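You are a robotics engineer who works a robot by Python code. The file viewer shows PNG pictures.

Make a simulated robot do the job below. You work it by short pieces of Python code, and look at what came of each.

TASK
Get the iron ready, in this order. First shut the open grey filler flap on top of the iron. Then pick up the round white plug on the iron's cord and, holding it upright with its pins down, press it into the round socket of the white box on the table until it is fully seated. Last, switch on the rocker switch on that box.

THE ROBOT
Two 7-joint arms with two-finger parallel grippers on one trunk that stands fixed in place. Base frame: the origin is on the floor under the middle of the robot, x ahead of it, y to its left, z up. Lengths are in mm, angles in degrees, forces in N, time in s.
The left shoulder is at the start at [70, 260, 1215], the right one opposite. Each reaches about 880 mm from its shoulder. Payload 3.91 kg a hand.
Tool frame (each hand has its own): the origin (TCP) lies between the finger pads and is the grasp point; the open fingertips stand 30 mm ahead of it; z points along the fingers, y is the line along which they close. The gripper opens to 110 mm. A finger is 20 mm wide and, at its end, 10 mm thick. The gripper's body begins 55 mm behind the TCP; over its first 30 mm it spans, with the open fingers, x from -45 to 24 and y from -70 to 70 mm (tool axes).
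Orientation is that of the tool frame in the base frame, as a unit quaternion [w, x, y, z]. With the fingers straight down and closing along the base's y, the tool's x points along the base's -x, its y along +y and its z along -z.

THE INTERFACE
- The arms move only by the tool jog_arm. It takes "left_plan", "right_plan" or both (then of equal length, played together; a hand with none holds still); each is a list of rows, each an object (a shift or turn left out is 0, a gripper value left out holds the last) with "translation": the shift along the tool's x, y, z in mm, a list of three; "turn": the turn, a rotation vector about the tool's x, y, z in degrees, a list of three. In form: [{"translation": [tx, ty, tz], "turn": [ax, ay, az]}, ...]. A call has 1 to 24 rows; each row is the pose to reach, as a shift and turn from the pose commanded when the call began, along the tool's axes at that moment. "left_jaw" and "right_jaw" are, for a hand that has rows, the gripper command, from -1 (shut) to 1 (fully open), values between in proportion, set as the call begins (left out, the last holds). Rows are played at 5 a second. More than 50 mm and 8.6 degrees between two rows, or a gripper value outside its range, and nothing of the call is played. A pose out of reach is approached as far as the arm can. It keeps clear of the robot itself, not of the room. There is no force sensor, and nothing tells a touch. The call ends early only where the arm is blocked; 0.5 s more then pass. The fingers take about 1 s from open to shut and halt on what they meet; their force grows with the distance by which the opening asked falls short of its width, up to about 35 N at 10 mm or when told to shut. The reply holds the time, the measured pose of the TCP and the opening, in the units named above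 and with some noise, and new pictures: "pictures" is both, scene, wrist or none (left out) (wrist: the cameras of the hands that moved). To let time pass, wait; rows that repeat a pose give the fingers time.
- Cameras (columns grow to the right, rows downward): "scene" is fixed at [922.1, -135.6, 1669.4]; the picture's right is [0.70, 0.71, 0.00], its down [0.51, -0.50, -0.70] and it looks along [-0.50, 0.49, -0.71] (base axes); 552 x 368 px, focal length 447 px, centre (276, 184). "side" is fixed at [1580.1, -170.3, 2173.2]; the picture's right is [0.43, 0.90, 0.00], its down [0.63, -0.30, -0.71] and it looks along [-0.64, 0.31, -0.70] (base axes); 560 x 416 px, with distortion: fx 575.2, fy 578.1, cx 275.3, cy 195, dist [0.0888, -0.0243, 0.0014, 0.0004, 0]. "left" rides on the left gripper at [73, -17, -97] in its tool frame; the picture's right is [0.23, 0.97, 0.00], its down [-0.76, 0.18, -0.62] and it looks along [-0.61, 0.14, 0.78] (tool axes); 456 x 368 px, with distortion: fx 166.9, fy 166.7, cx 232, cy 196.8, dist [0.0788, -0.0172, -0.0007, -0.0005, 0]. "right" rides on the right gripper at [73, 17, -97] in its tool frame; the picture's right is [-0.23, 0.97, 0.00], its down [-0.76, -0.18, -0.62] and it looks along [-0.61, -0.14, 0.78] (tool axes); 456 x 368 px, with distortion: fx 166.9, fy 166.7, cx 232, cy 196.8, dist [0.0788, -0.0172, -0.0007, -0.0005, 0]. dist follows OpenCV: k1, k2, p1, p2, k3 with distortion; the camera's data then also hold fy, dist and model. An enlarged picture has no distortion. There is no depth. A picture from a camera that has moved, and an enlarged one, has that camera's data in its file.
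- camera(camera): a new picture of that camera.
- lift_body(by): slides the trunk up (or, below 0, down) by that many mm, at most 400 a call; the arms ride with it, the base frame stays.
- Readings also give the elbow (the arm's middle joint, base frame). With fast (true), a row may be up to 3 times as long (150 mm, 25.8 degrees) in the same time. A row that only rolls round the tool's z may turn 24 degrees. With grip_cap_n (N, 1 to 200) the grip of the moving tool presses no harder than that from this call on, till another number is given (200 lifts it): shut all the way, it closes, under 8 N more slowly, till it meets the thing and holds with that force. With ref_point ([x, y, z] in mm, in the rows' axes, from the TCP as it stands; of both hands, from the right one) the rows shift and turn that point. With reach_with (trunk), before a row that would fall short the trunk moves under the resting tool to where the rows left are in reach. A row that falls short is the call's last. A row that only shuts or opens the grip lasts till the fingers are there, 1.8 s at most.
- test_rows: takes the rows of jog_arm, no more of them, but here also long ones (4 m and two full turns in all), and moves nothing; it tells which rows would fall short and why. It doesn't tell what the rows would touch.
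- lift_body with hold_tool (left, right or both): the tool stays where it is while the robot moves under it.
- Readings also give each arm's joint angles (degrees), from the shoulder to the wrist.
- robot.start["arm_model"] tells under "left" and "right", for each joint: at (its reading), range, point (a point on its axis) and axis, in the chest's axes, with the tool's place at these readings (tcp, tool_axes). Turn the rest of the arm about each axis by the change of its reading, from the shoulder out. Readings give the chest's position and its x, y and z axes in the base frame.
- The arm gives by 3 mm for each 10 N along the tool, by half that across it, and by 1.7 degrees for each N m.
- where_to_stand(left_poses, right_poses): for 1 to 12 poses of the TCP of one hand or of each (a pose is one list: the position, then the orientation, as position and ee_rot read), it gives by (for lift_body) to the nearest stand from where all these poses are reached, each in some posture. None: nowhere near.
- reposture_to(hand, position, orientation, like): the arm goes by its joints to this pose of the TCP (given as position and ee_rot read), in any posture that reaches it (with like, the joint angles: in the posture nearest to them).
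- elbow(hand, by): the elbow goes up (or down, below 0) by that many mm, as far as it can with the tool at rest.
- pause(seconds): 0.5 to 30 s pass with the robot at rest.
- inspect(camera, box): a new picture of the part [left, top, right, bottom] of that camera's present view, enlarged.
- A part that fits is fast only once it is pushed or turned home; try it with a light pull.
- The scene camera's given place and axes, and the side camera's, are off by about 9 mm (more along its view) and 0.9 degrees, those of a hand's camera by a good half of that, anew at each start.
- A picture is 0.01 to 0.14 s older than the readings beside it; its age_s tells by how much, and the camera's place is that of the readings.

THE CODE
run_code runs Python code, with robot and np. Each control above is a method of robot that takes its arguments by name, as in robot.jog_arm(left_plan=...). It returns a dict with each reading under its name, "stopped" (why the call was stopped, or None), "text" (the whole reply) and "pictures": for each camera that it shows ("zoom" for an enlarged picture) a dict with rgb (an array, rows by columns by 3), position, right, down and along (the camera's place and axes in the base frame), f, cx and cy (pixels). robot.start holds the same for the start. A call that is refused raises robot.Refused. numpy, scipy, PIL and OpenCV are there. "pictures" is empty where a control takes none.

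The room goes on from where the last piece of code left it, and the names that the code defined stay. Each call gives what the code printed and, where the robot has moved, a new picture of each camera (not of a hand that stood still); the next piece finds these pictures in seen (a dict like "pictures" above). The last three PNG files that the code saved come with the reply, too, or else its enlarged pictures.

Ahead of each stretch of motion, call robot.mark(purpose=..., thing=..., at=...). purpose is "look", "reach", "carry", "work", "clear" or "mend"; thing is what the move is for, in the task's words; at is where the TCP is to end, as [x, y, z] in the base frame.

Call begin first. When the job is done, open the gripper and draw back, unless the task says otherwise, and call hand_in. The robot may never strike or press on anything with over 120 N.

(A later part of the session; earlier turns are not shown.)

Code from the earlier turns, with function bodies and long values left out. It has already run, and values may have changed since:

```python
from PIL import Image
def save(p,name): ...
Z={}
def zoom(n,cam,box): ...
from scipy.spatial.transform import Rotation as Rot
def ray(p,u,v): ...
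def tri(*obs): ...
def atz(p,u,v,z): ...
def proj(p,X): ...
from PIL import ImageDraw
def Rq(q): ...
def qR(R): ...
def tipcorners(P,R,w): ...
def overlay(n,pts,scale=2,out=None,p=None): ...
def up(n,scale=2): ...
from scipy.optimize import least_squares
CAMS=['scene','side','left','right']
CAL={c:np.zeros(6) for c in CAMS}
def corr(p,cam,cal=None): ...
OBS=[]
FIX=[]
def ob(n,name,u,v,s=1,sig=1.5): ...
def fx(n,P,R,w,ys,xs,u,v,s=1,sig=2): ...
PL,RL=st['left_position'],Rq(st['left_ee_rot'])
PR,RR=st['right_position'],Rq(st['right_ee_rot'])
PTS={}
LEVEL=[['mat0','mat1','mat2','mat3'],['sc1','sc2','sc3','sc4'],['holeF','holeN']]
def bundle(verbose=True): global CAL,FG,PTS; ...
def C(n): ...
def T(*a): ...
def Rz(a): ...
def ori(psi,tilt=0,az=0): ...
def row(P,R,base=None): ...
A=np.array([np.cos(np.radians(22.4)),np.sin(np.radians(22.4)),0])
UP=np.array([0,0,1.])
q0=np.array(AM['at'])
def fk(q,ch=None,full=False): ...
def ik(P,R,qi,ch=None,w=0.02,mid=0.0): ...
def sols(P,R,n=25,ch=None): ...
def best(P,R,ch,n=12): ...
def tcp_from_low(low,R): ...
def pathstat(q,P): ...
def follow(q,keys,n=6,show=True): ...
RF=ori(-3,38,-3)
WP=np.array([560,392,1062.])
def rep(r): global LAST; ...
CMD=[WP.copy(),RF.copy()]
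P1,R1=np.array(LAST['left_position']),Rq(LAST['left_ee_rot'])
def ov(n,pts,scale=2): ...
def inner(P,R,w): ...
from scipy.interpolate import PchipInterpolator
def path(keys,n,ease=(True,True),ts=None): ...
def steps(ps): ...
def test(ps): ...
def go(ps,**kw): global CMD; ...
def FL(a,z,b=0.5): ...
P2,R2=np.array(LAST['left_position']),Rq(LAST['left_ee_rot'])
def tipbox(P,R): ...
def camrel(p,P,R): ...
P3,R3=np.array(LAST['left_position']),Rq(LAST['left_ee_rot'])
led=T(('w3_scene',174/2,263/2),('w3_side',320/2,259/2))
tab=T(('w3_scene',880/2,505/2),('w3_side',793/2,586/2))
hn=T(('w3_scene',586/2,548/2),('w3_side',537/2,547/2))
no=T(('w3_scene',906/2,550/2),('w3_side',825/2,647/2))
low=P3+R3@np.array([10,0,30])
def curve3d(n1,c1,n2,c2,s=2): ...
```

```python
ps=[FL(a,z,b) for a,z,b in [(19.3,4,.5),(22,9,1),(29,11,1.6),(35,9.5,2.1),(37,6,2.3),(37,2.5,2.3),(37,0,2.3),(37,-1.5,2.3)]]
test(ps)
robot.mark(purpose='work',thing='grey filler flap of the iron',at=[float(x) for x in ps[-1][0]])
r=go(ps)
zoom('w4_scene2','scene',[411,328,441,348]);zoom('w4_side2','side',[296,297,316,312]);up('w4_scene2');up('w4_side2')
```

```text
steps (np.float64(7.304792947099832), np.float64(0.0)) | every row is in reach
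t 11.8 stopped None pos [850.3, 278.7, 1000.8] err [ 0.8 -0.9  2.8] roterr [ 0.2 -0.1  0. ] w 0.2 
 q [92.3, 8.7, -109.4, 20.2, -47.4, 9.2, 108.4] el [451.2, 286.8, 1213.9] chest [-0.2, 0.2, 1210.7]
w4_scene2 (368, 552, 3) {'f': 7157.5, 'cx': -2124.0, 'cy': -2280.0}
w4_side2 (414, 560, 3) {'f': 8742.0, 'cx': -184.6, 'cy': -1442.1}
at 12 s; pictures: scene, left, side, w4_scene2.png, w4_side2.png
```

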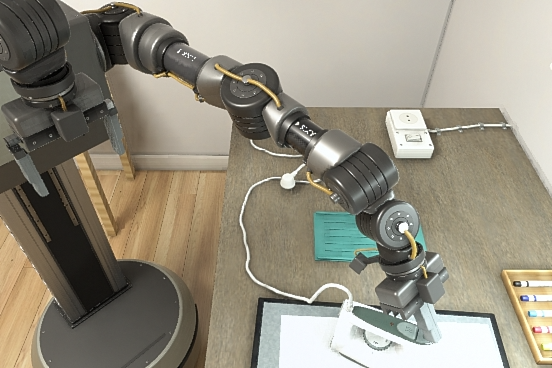

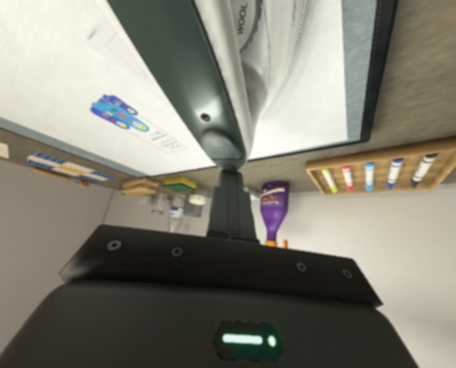

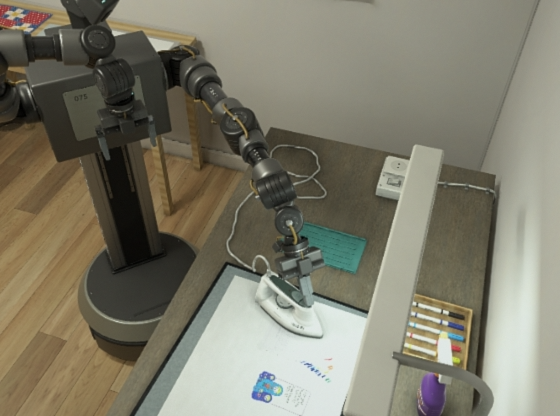

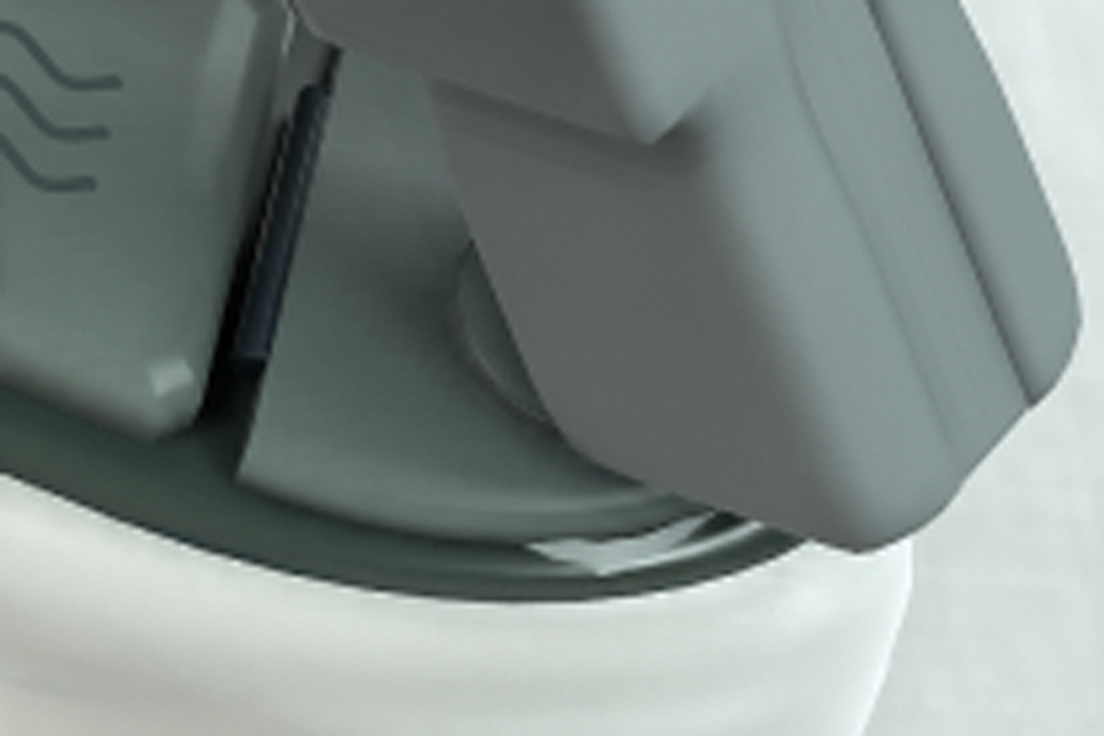

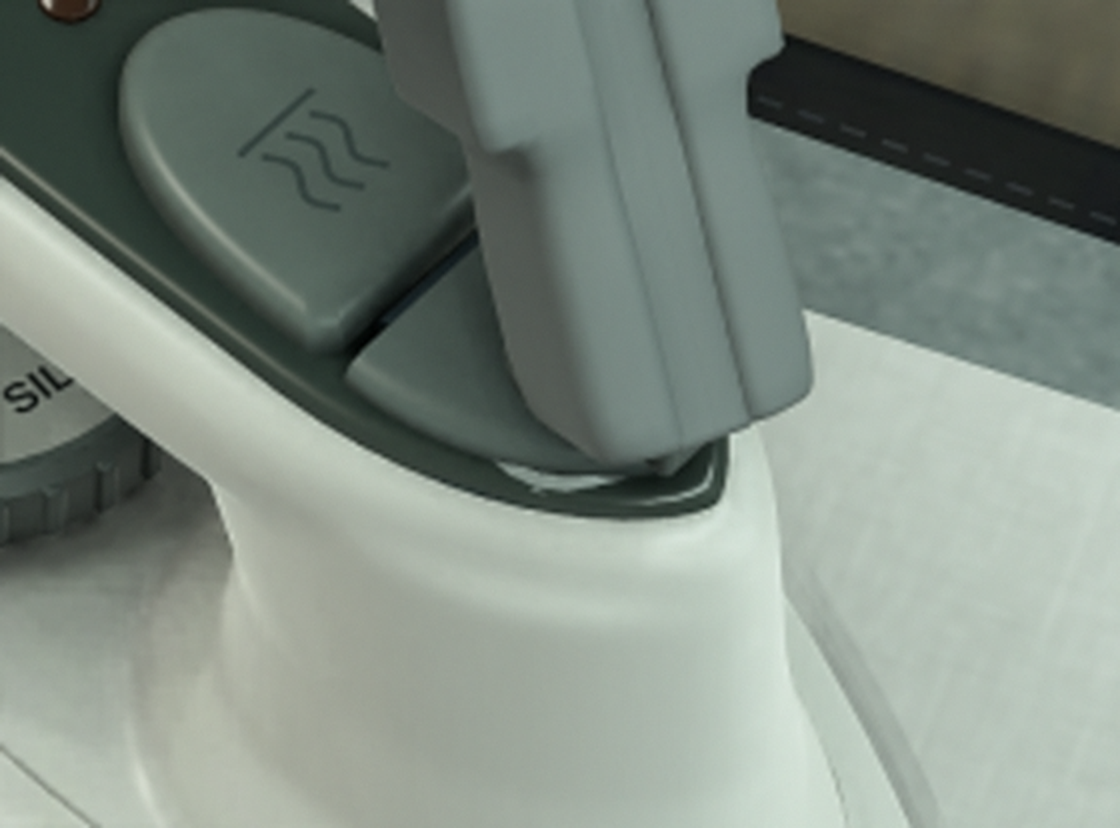

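```python
zoom('p2_scene','scene',[270,168,309,194]);up('p2_scene')
PT=PTS['plugtop'];RE=PTS['relief'];print(PT,RE,np.degrees(np.arctan2(*(RE-PT)[1::-1])))
def circ(c,r,n=48,a0=0,a1=360): return [np.array(c)+r*np.array([np.cos(t),np.sin(t),0]) for t in np.radians(np.linspace(a0,a1,n))]
def ovl(n,lines,scale=2,out=None,gain=None):
    p=C(n);a=p['rgb'].astype(float)
    if gain: a=np.clip((a-gain[0])*255/(gain[1]-gain[0]),0,255)
    im=Image.fromarray(a.astype(np.uint8));im=im.resize((im.width*scale,im.height*scale),Image.LANCZOS);d=ImageDraw.Draw(im)
    cols=[(255,0,0),(0,160,255),(0,200,0),(255,0,255),(255,160,0),(0,255,255)]
    for i,L in enumerate(lines):
        for X in L:
            u,v=proj(p,X)*scale;d.ellipse([u-1,v-1,u+1,v+1],fill=cols[i%6])
    im.save(out or n+'.png')
def plugmodel(c,yaw,h=24,r0=12,r1=18,pin=18):
    e=np.array([np.cos(np.radians(yaw)),np.sin(np.radians(yaw)),0]);b=c-h*UP
    return [circ(c,r0),circ(b,r1),[b+s*9.5*e-t*UP for s in(-1,1) for t in np.linspace(0,pin,8)]]
M=plugmodel(PT,7.5)
ovl('p2_scene',M);ovl('plug_side',M);ovl('plug_left',M)
```

```text
p2_scene (368, 552, 3) {'f': 6331.6, 'cx': 84.9, 'cy': 226.5}
[394.4 431.8 900.8] [389.8 466.6 892.5] 97.49968184978354
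at 12 s; pictures: p2_scene.png, plug_side.png, plug_left.png
```

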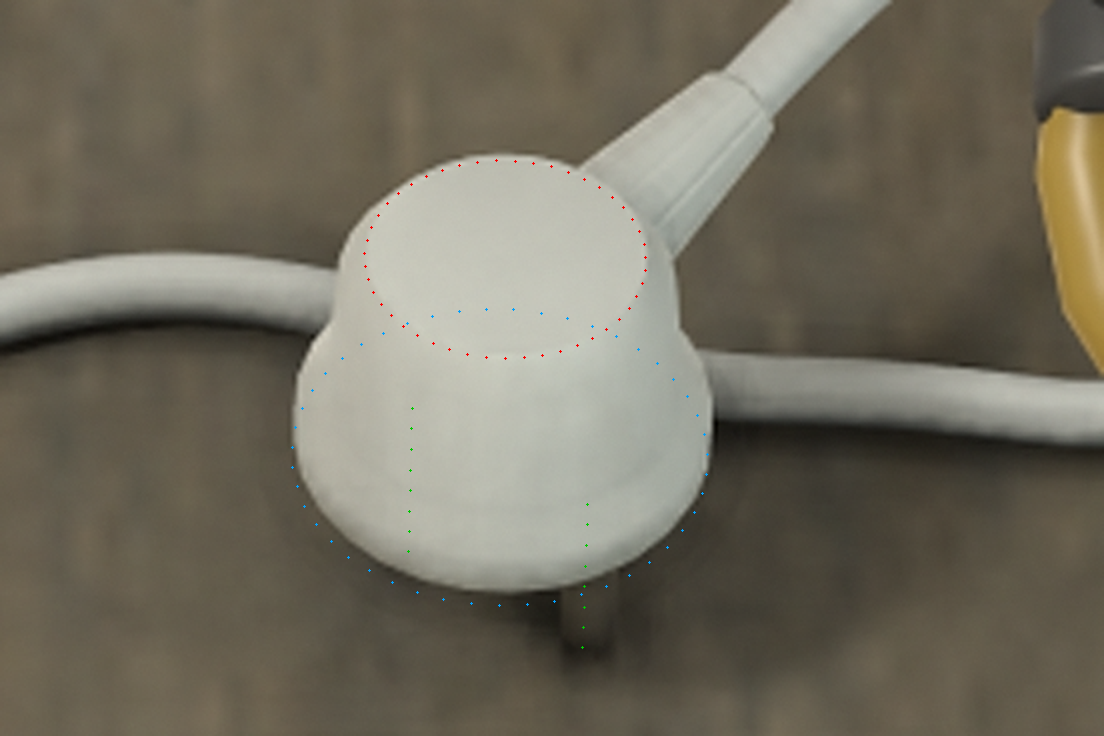

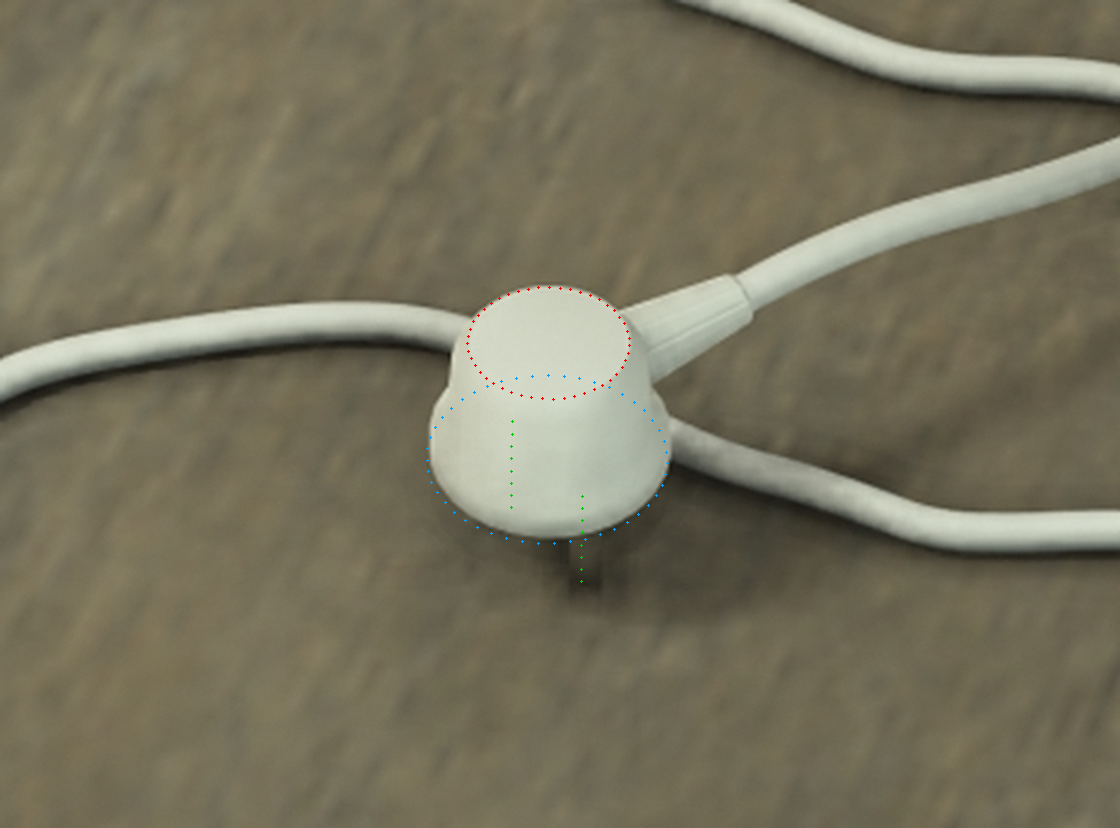

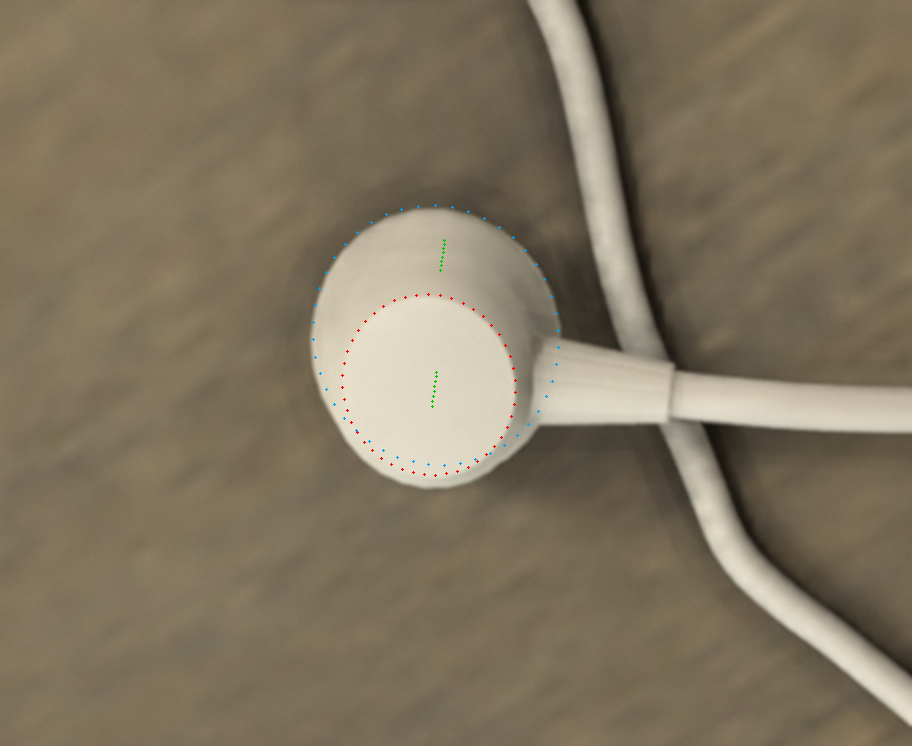

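```python
TILT=20
RP=ori(-82.5,TILT,-82.5)
PLB=PT-22.8*UP   # centre of the plug's underside
GR=PLB+9.5*UP-30*RP[:,2];PG=GR-52*RP[:,2];print(GR,PG)
ps=[FL(36,4,2.3),FL(32,16,3),FL(24,32,6)]
robot.mark(purpose='clear',thing='grey filler flap of the iron',at=[float(x) for x in ps[-1][0]])
r=go(ps)
ps=path([([735,335,1062],ori(-17,35,-17)),([560,425,1058],ori(-52,27,-52)),([420,472,1015],ori(-78,21,-78)),(PG,RP)],18)
test(ps+[(GR,RP)])
```

```text
[393.1 442.  915.7] [390.7 459.6 964.6]
t 12.9 stopped None pos [837.7, 279.7, 1032.8] err [1.6 1.7 1.3] roterr [0.  0.  0.1] w 0.2 
 q [96.2, 14.6, -103.7, 33.2, -52.0, 1.5, 110.0] el [443.0, 329.1, 1244.9] chest [-0.1, 0.2, 1210.6]
steps (np.float64(51.999999999999964), np.float64(6.058798027955494)) | every row is in reach
at 13 s; pictures: scene, left, side
```

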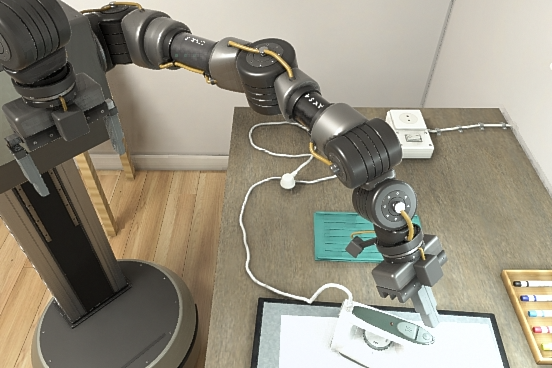

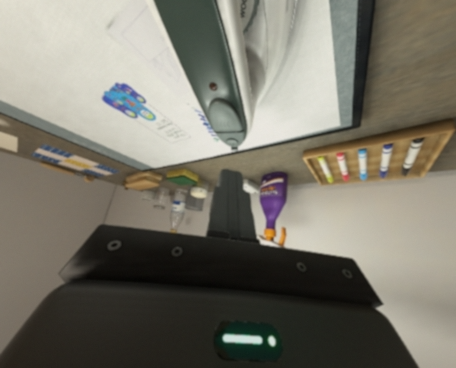

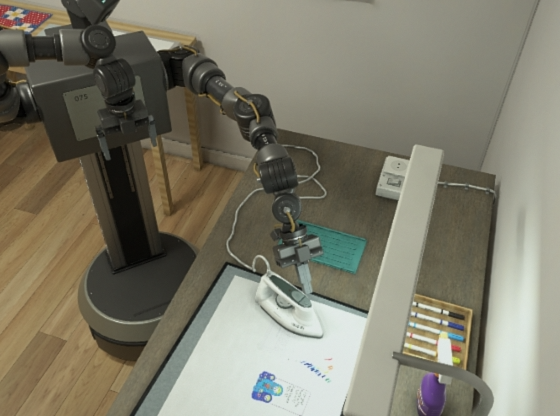

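```python
print(steps(ps))
robot.mark(purpose='reach',thing='round white plug',at=[float(x) for x in GR])
r=go(ps,left_jaw=0.05)
P5,R5=np.array(LAST['left_position']),Rq(LAST['left_ee_rot']);W5=LAST['left_grip_width']
print('camrel',camrel(robot.camera(camera='left')['pictures']['left'],P5,R5)[0])
zoom('w5_scene','scene',[258,140,333,197]);zoom('w5_side','side',[250,158,312,204]);zoom('w5_left','left',[170,115,300,221])
M=plugmodel(PT,7.5,22.8,12.3,18,19)
for n in('w5_scene','w5_side','w5_left'): ovl(n,M+[inner(P5,R5,W5)])
```

```text
(np.float64(36.528664426377766), np.float64(6.058798027955494))
t 16.8 stopped None pos [391.5, 457.3, 967.3] err [ 0.8 -2.3  2.7] roterr [0.1 0.3 0.2] w 57.8 
 q [108.3, 81.3, -108.7, 114.6, -75.2, 17.4, 42.7] el [156.2, 631.8, 1225.9] chest [-0.4, -0.1, 1208.7]
camrel [ 73.4 -16.4 -97.5]
w5_scene (368, 552, 3) {'f': 2888.1, 'cx': 150.1, 'cy': 284.1}
w5_side (414, 560, 3) {'f': 5194.1, 'cx': 228.5, 'cy': 332.6}
w5_left (373, 456, 3) {'f': 593.0, 'cx': 217.5, 'cy': 286.0}
at 17 s; pictures: scene, left, side, w5_scene.png, w5_side.png, w5_left.png
```

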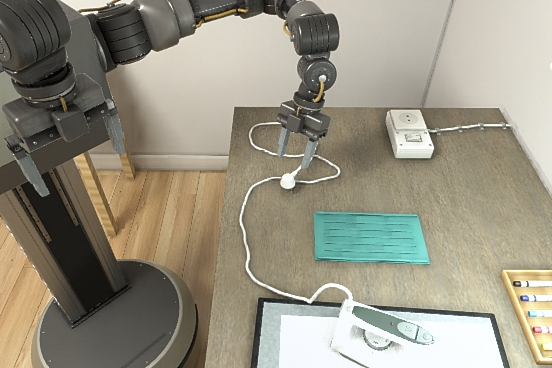

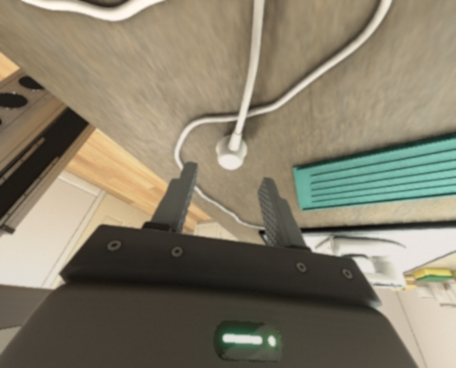

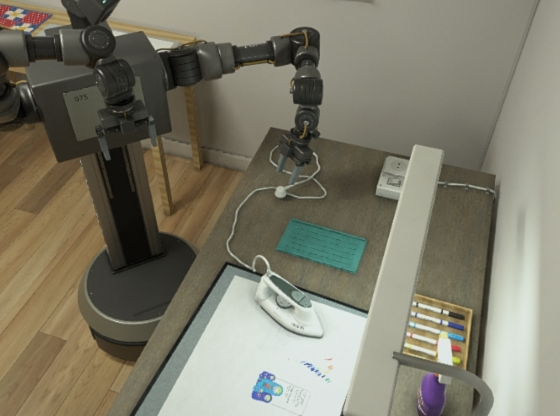

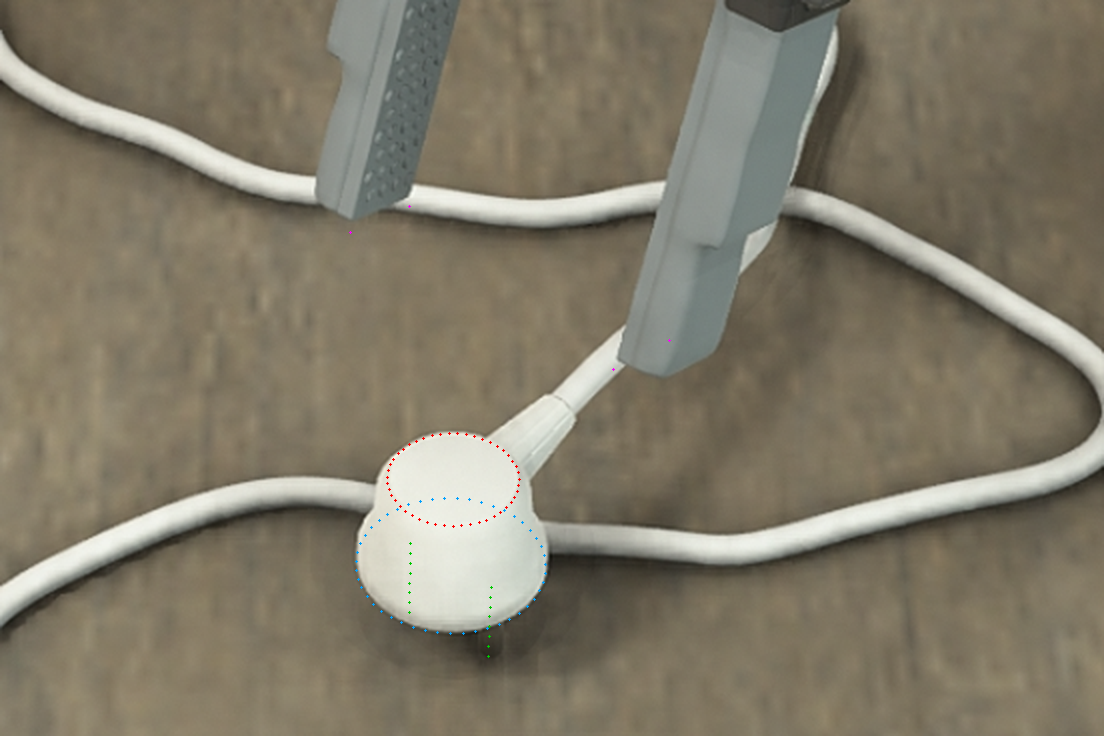

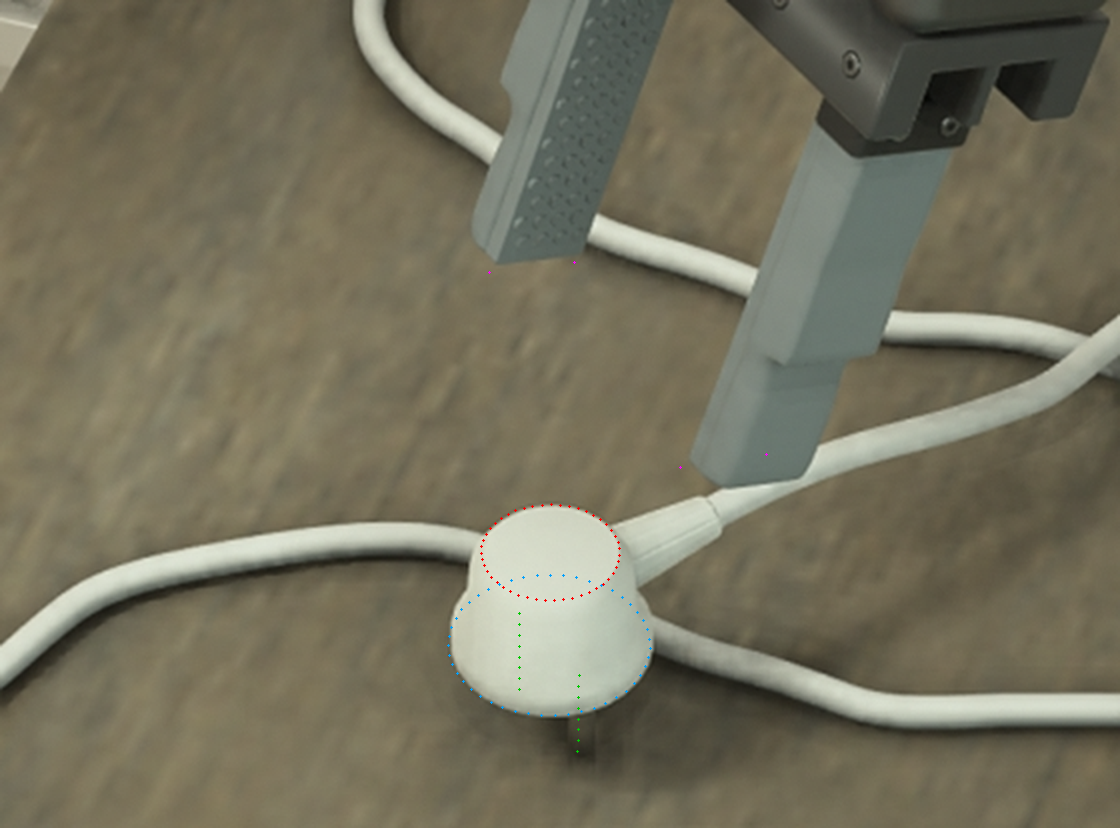

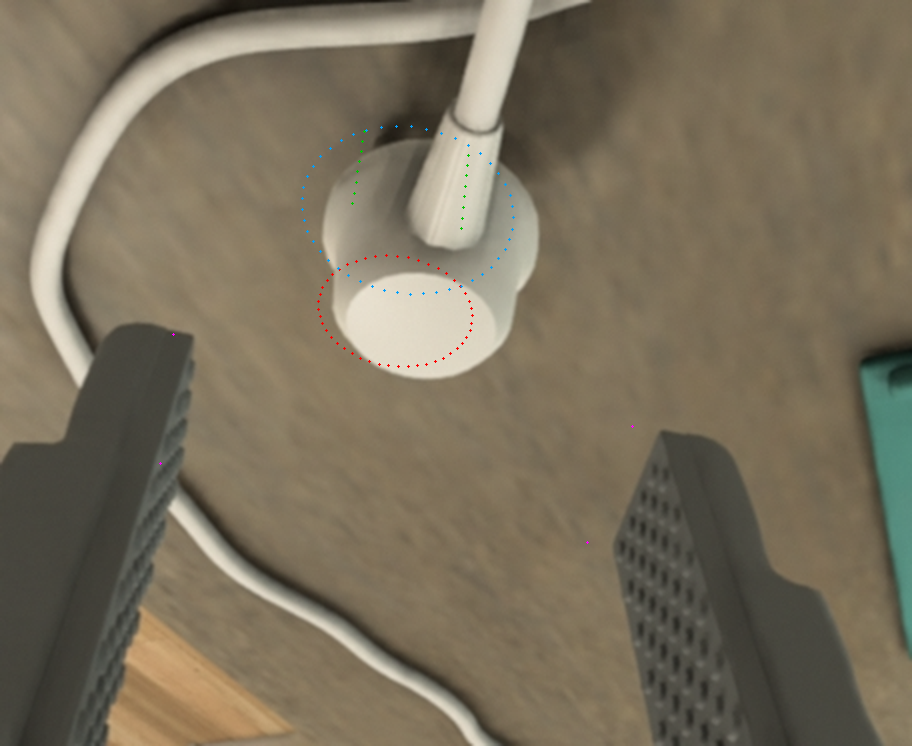

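```python
MT=np.array([73,-17,-97.]);MR=np.array([[0.2285,0.9735,0],[-0.762,0.179,-0.622],[-0.606,0.142,0.783]]).T;U,_,Vt=np.linalg.svd(MR);MR=U@Vt
def campose(p):
    M=np.array([p['right'],p['down'],p['along']]).T;U,_,Vt=np.linalg.svd(M);R=U@Vt@MR.T
    return p['position']-R@MT,R
def meanpose(l): return np.mean([a for a,b in l],0),Rot.from_matrix([b for a,b in l]).mean().as_matrix()
STOP={'s':meanpose([(np.array(PL),RL),campose(Z['tipA_left']),fk(q0)]),'w1':meanpose([(P1,R1),campose(Z['w1_left']),(WP,RF)]),
      'w2':meanpose([(P2,R2),campose(Z['w2_left']),FL(-35,12)]),'w5':meanpose([(P5,R5),campose(Z['w5_left']),(PG,RP)]),'r':(np.array(PR),RR)}
DS={k:np.zeros(6) for k in STOP}
def stopof(n):
    if n.startswith('w'): return n.split('_')[0]
    return 'r' if (n.startswith('rf') or 'right' in n) else 's'
def tool(k,ds=None):
    d=(ds or DS).get(k,np.zeros(6));P,R=STOP[k];return P+d[:3],Rot.from_rotvec(np.radians(d[3:])).as_matrix()@R
def C(n,cal=None,ds=None):
    cam=[c for c in CAMS if c in n][0];p=Z[n]
    if cam=='left':
        P,R=tool(stopof(n),ds);p=dict(p);p['position']=P+R@MT;p['right'],p['down'],p['along']=(R@MR).T
    return corr(p,cam,cal)
def bundle(verbose=True,show=None):
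    global CAL,PTS,FG,DS
    names=sorted({o[2] for o in OBS if sum(q[2]==o[2] for q in OBS)>1});ks=list(STOP);nk=27+6*len(ks)
    X0=[tri(*[(C(o[0]),o[3],o[4]) for o in OBS if o[2]==n])[0] for n in names]
    pics={o[0] for o in OBS+FIX}
    def res(x):
        cal={c:x[6*i:6*i+6] for i,c in enumerate(CAMS)};hw,tz,dy=x[24:27];ds=dict(zip(ks,x[27:nk].reshape(-1,6)));X=dict(zip(names,x[nk:].reshape(-1,3)))
        CC={n:C(n,cal,ds) for n in pics};TT={k:tool(k,ds) for k in ks};r=[]
        for n,c,name,u,v,s in OBS:
            if name in X: r+=list((proj(CC[n],X[name])-[u,v])/s)
        for n,c,_,_,w,ys,xs,u,v,s in FIX:
            P,R=TT[stopof(n)];r+=list((proj(CC[n],P+R@np.array([xs*hw,ys*(w/2+dy),tz]))-[u,v])/s)
        for c in CAMS: r+=list(cal[c]/((1 if c in('scene','side') else .55)*np.array([5,5,8,.55,.55,.55])))
        r+=[(hw-9.7)/.5,(tz-30)/.7,dy/.5]
        for k in ks: r+=list(ds[k]/np.array([1.2,1.2,1.2,.15,.15,.15]))
        for g in LEVEL:
            if all(n in X for n in g):
                z=np.array([X[n][2] for n in g]);r+=list((z-z.mean())/.3)
        return np.array(r)
    x0=np.concatenate([CAL[c] for c in CAMS]+[FG]+[DS.get(k,np.zeros(6)) for k in ks]+X0)
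    s=least_squares(res,x0,loss='soft_l1',f_scale=1.5,max_nfev=25)
    CAL={c:s.x[6*i:6*i+6] for i,c in enumerate(CAMS)};FG=s.x[24:27];DS=dict(zip(ks,s.x[27:nk].reshape(-1,6)));PTS=dict(zip(names,s.x[nk:].reshape(-1,3)))
    sd=np.sqrt(np.diag(np.linalg.inv(s.jac.T@s.jac)));r=res(s.x)
    print('rms',np.sqrt((r**2).mean()),'max',abs(r).max(),'fg',FG)
    for c in CAMS: print(c,np.array2string(CAL[c],precision=2))
    for k in ks: print(k,np.array2string(DS[k],precision=2),tool(k)[0])
    for i,n in enumerate(names):
        if show is None or n in show: print(n,PTS[n],'+-',sd[nk+3*i:nk+3+3*i])
    k=0
    for o in [o for o in OBS if o[2] in names]+FIX:
        if abs(r[k:k+2]).max()>2: print('  big',o[0],o[2] if isinstance(o[2],str) else o[5:7],r[k:k+2])
        k+=2
def fxs(n,w,l,sig=2):
    for ys,xs,u,v in l: fx(n,[0,0,0],None,w,ys,xs,u,v,2,sig)
fxs('w5_scene',W5,[(-1,-1,353,219),(-1,1,409,197),(1,-1,618,358)]);fxs('w5_side',W5,[(-1,-1,497,264),(-1,1,583,254),(1,-1,691,459)])
fxs('w5_left',W5,[(-1,1,193,335),(1,1,662,430),(1,-1,613,547)],2.5);fxs('w2_left',0,[(0,1,475,452)],3)
fxs('w2_scene',0,[(0,-1,512,420)],2.5);fxs('w2_side',0,[(0,-1,432,376)],2.5)
ob('w5_left','plugtop',421,325,2,1.5);ob('w5_left','relief',478,120,2,4);ob('w2_left','led',470,323,2,2)
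bundle(show=['plugtop','relief','holeF','holeN','I','O','mat0','led'])
P,R=tool('w5');print('plug top in tool',R.T@(PTS['plugtop']-P),'true-cmd',P-PG)
```

```text
rms 0.36303936866674424 max 1.8694401126045017 fg [ 9.7 30.   0.9]
scene [-0.9   0.74 10.68 -0.32  0.36  0.1 ]
side [ 5.17 -1.49  0.13  0.21  0.35  0.27]
left [ 1.09 -4.11 -8.23 -0.02  0.34  0.26]
right [ 2.16  0.24 -0.89  0.04  0.2  -0.1 ]
s [ 0.45  0.03 -0.54  0.09 -0.04  0.  ] [ 378.9  445.  1142.9]
w1 [-0.32 -0.11 -0.06 -0.02  0.03 -0.02] [ 559.8  391.7 1061.7]
w2 [ 0.43 -0.65 -0.23 -0.    0.   -0.01] [ 783.   249.7 1011.4]
w5 [-0.33  0.12  0.57 -0.01  0.01  0.02] [391.  458.3 967.2]
r [-0.23 -0.06  0.29  0.02  0.    0.02] [ 385.6    1.2 1236. ]
I [532.1 779.5 908.1] +- [1.3 1.6 1.7]
O [519.  765.9 904.8] +- [1.3 1.6 1.7]
holeF [466.9 832.8 907.9] +- [1.4 1.8 1.7]
holeN [480.4 819.6 907.9] +- [1.4 1.7 1.7]
led [787.6 246.4 969.1] +- [1.  0.9 1.2]
mat0 [494.3 417.1 862.3] +- [1.1 1.1 1.3]
plugtop [395.5 430.5 900.9] +- [0.8 0.8 1.2]
relief [391.3 464.8 893.2] +- [1.  1.  1.5]
plug top in tool [-3.8  1.  72. ] true-cmd [ 0.3 -1.4  2.6]
at 17 s; pictures: none, as the robot has not moved
```

```python
PT=PTS['plugtop'].copy();PLB=PT-22.8*UP
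print('yaw',np.degrees(np.arctan2(*(PTS['relief']-PT)[1::-1])))
GR=PLB+8.7*UP-30*RP[:,2]+np.array([-0.2,0.6,0])
ps=path([(GR,RP)],6)
robot.mark(purpose='reach',thing='round white plug',at=[float(x) for x in GR])
r=go(ps)
def stop(k):
    p=robot.camera(camera='left')['pictures']['left']
    l=[(np.array(LAST['left_position']),Rq(LAST['left_ee_rot'])),campose(p)]
    print('read',l[0][0],'cam',l[1][0],'cmd',CMD[0],'fk',fk(np.array(LAST['left_joint angles']),np.array(LAST['chest position']))[0])
    STOP[k]=meanpose(l)
stop('w6')
zoom('w6_scene','scene',[264,160,312,196]);zoom('w6_side','side',[260,174,302,206]);zoom('w6_left','left',[180,130,285,216])
M=plugmodel(PT,7.2,22.8,12.3,18,19)
for n in('w6_scene','w6_side','w6_left'): ovl(n,M+[inner(*tool('w6'),LAST['left_grip_width'])])
```

```text
yaw 97.03627186620346
t 18.3 stopped None pos [393.8, 439.0, 914.5] err [-0.2 -2.3 -0.5] roterr [0.1 0.3 0.2] w 57.8 
 q [104.2, 78.5, -116.4, 114.9, -63.9, 12.0, 44.1] el [170.9, 625.4, 1222.9] chest [0.2, 0.5, 1208.0]
read [393.8 439.  914.5] cam [393.5 438.9 914.2] cmd [394.  441.3 915. ] fk [394.4 440.1 914.4]
w6_scene (368, 552, 3) {'f': 4572.8, 'cx': 153.3, 'cy': 245.3}
w6_side (414, 560, 3) {'f': 7457.1, 'cx': 206.1, 'cy': 271.3}
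w6_left (373, 456, 3) {'f': 729.8, 'cx': 225.7, 'cy': 288.5}
at 18 s; pictures: scene, left, side, w6_scene.png, w6_side.png, w6_left.png
```

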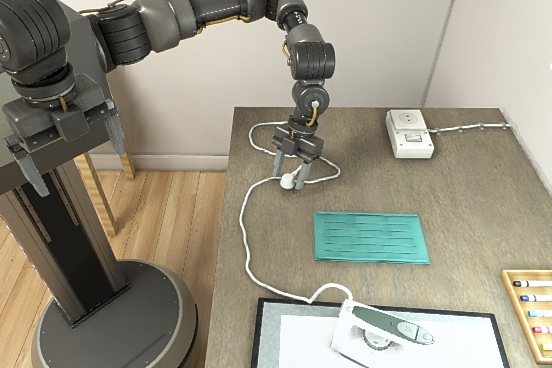

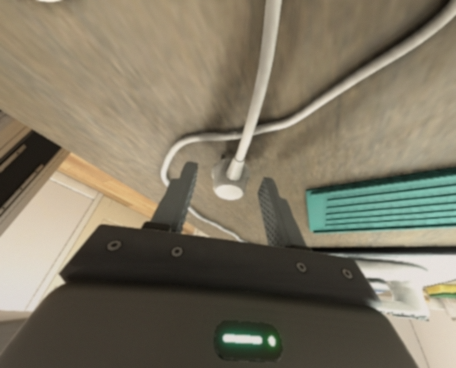

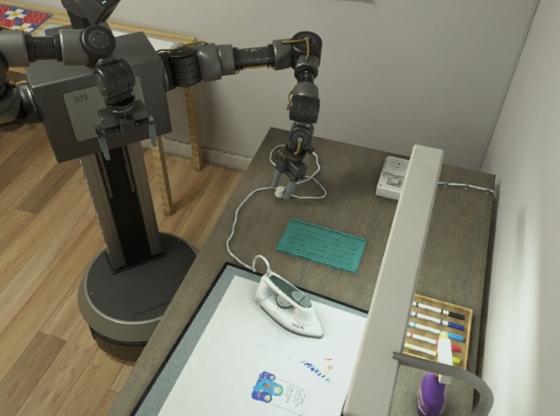

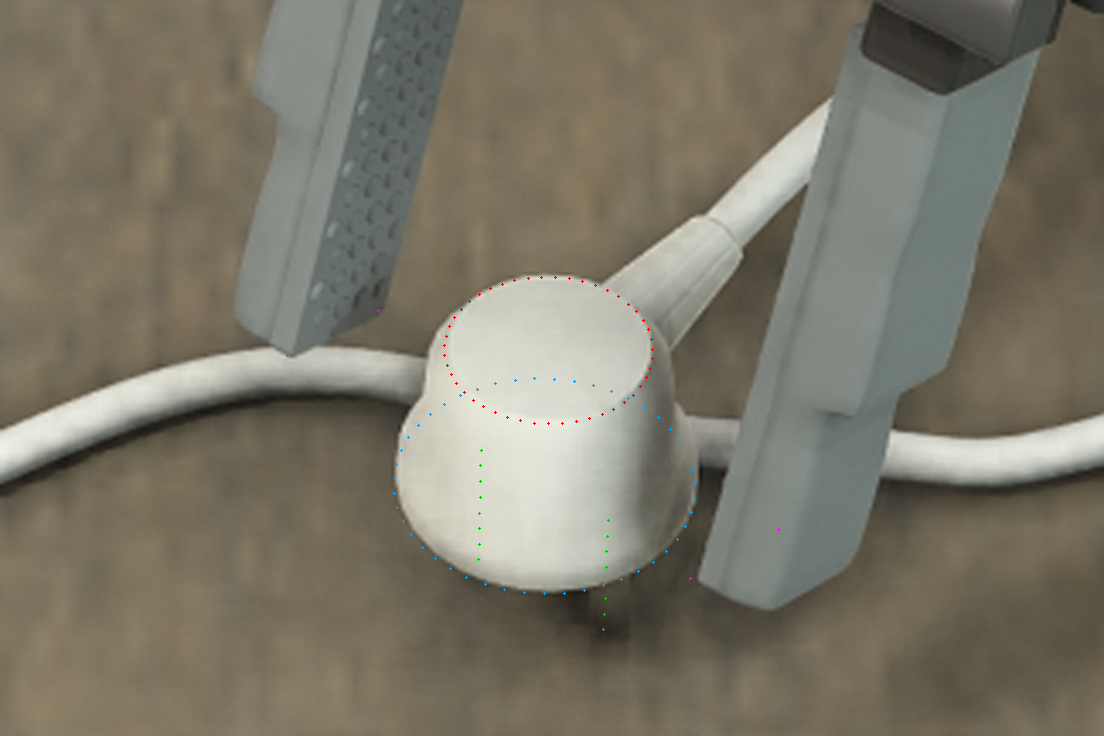

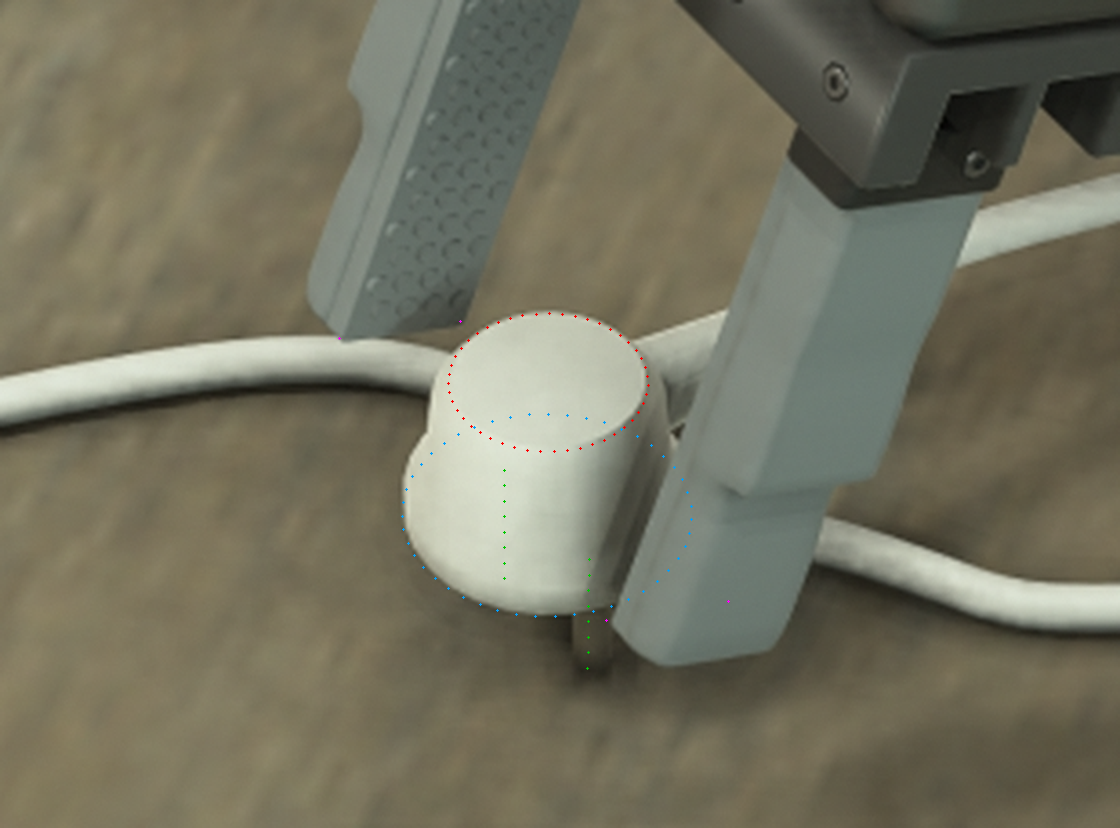

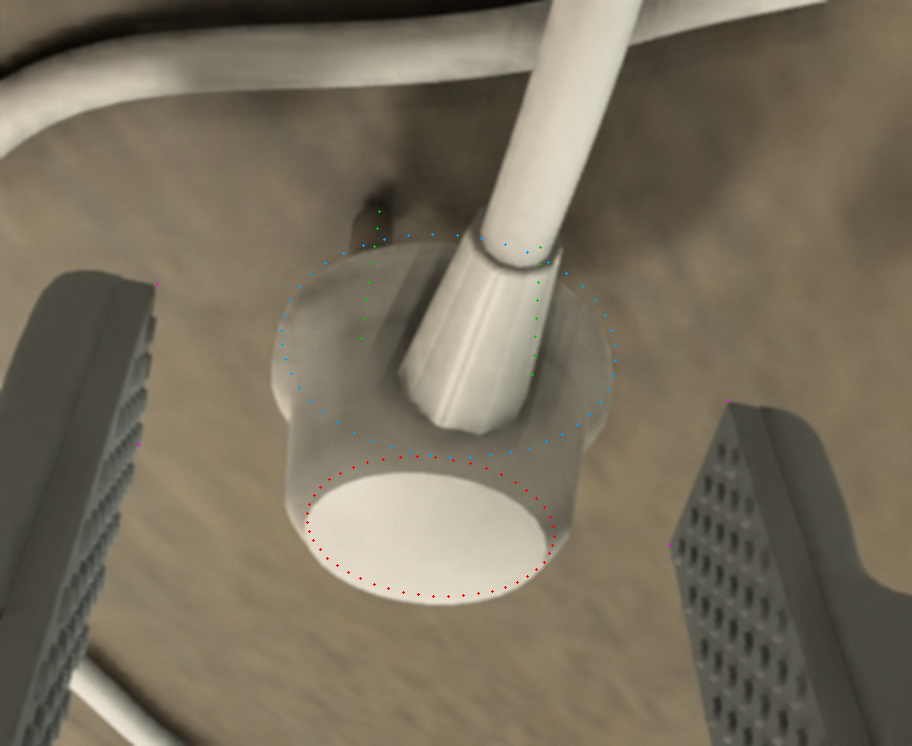

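```python
fxs('w6_scene',57.8,[(-1,-1,292,357),(-1,1,384,309),(1,-1,698,580)]);fxs('w6_side',57.8,[(-1,-1,344,342),(-1,1,466,324),(1,-1,613,622)])
fxs('w6_left',57.8,[(-1,1,156,285),(1,1,730,402),(1,-1,670,546)],2.5)
ob('w6_left','plugtop',427,538,2,1.5);ob('w6_scene','plugtop',550,348,2,1.5);ob('w6_side','plugtop',547,380,2,1.5)
bundle(show=['plugtop','relief','holeF','holeN','I','O'])
P,R=tool('w6');tip=P+30*R[:,2];d=tip-(PTS['plugtop']-22.8*UP);print('tip rel. plug underside: along y',d@R[:,1],'toward cord',d@np.cross(UP,R[:,1]),'h',d[2],'true-cmd',P-CMD[0])
```

```text
rms 0.35682778950628036 max 1.8800906129203818 fg [ 9.7 29.9  0.9]
scene [-0.72  0.7  10.56 -0.32  0.34  0.11]
side [ 5.54 -1.03  0.25  0.23  0.33  0.28]
left [ 1.04 -4.13 -8.22 -0.03  0.34  0.26]
right [ 2.11  0.22 -0.94  0.04  0.2  -0.1 ]
s [ 0.39 -0.04 -0.51  0.08 -0.04  0.01] [ 378.9  445.  1142.9]
w1 [-0.38 -0.18 -0.07 -0.02  0.03 -0.02] [ 559.8  391.6 1061.7]
w2 [ 0.39 -0.71 -0.23  0.    0.   -0.01] [ 782.9  249.6 1011.4]
w5 [-0.34 -0.07  0.74 -0.02  0.01  0.02] [391.  458.1 967.4]
r [-0.31 -0.09  0.35  0.02  0.    0.02] [ 385.5    1.2 1236. ]
w6 [ 0.21  0.41 -0.21  0.01 -0.01  0.01] [393.9 439.3 914.1]
I [531.9 779.3 908.1] +- [1.2 1.5 1.6]
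O [518.9 765.7 904.8] +- [1.2 1.5 1.6]
holeF [466.8 832.7 907.9] +- [1.3 1.6 1.6]
holeN [480.3 819.4 907.9] +- [1.2 1.6 1.6]
plugtop [395.5 430.4 901.2] +- [0.7 0.7 1. ]
relief [391.2 464.6 893.4] +- [1.  1.  1.4]
tip rel. plug underside: along y -0.5705669138879168 toward cord -1.1274104229725759 h 7.524261041990371 true-cmd [-0.1 -1.9 -0.8]
at 18 s; pictures: none, as the robot has not moved
```

```python
G2=CMD[0]+0.55*RP[:,1]+1.2*np.cross(UP,RP[:,1])+1.3*UP
robot.mark(purpose='reach',thing='round white plug',at=[float(x) for x in G2])
r=go([(G2,RP)]*4,left_jaw=-1)
stop('w7')
zoom('w7_scene','scene',[264,160,312,196]);zoom('w7_side','side',[260,174,302,206]);zoom('w7_left','left',[190,138,275,208])
M=plugmodel(PTS['plugtop'],7.2,22.8,12,18,19)
for n in('w7_scene','w7_side','w7_left'): ovl(n,M+[inner(*tool('w7'),LAST['left_grip_width'])])
```

```text
t 19.2 stopped None pos [394.4, 443.4, 914.6] err [ 0.   0.9 -1.7] roterr [-0.   0.3  0.1] w 30.3 
 q [104.3, 78.7, -116.2, 114.5, -64.3, 12.3, 43.6] el [170.4, 628.0, 1219.6] chest [0.1, 0.5, 1208.0]
read [394.4 443.4 914.6] cam [393.5 442.6 915. ] cmd [394.4 442.5 916.3] fk [394.6 442.9 915.5]
w7_scene (368, 552, 3) {'f': 4572.8, 'cx': 153.3, 'cy': 245.3}
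w7_side (414, 560, 3) {'f': 7457.1, 'cx': 206.1, 'cy': 271.3}
w7_left (373, 456, 3) {'f': 894.4, 'cx': 225.3, 'cy': 312.3}
at 19 s; pictures: scene, left, side, w7_scene.png, w7_side.png, w7_left.png
```

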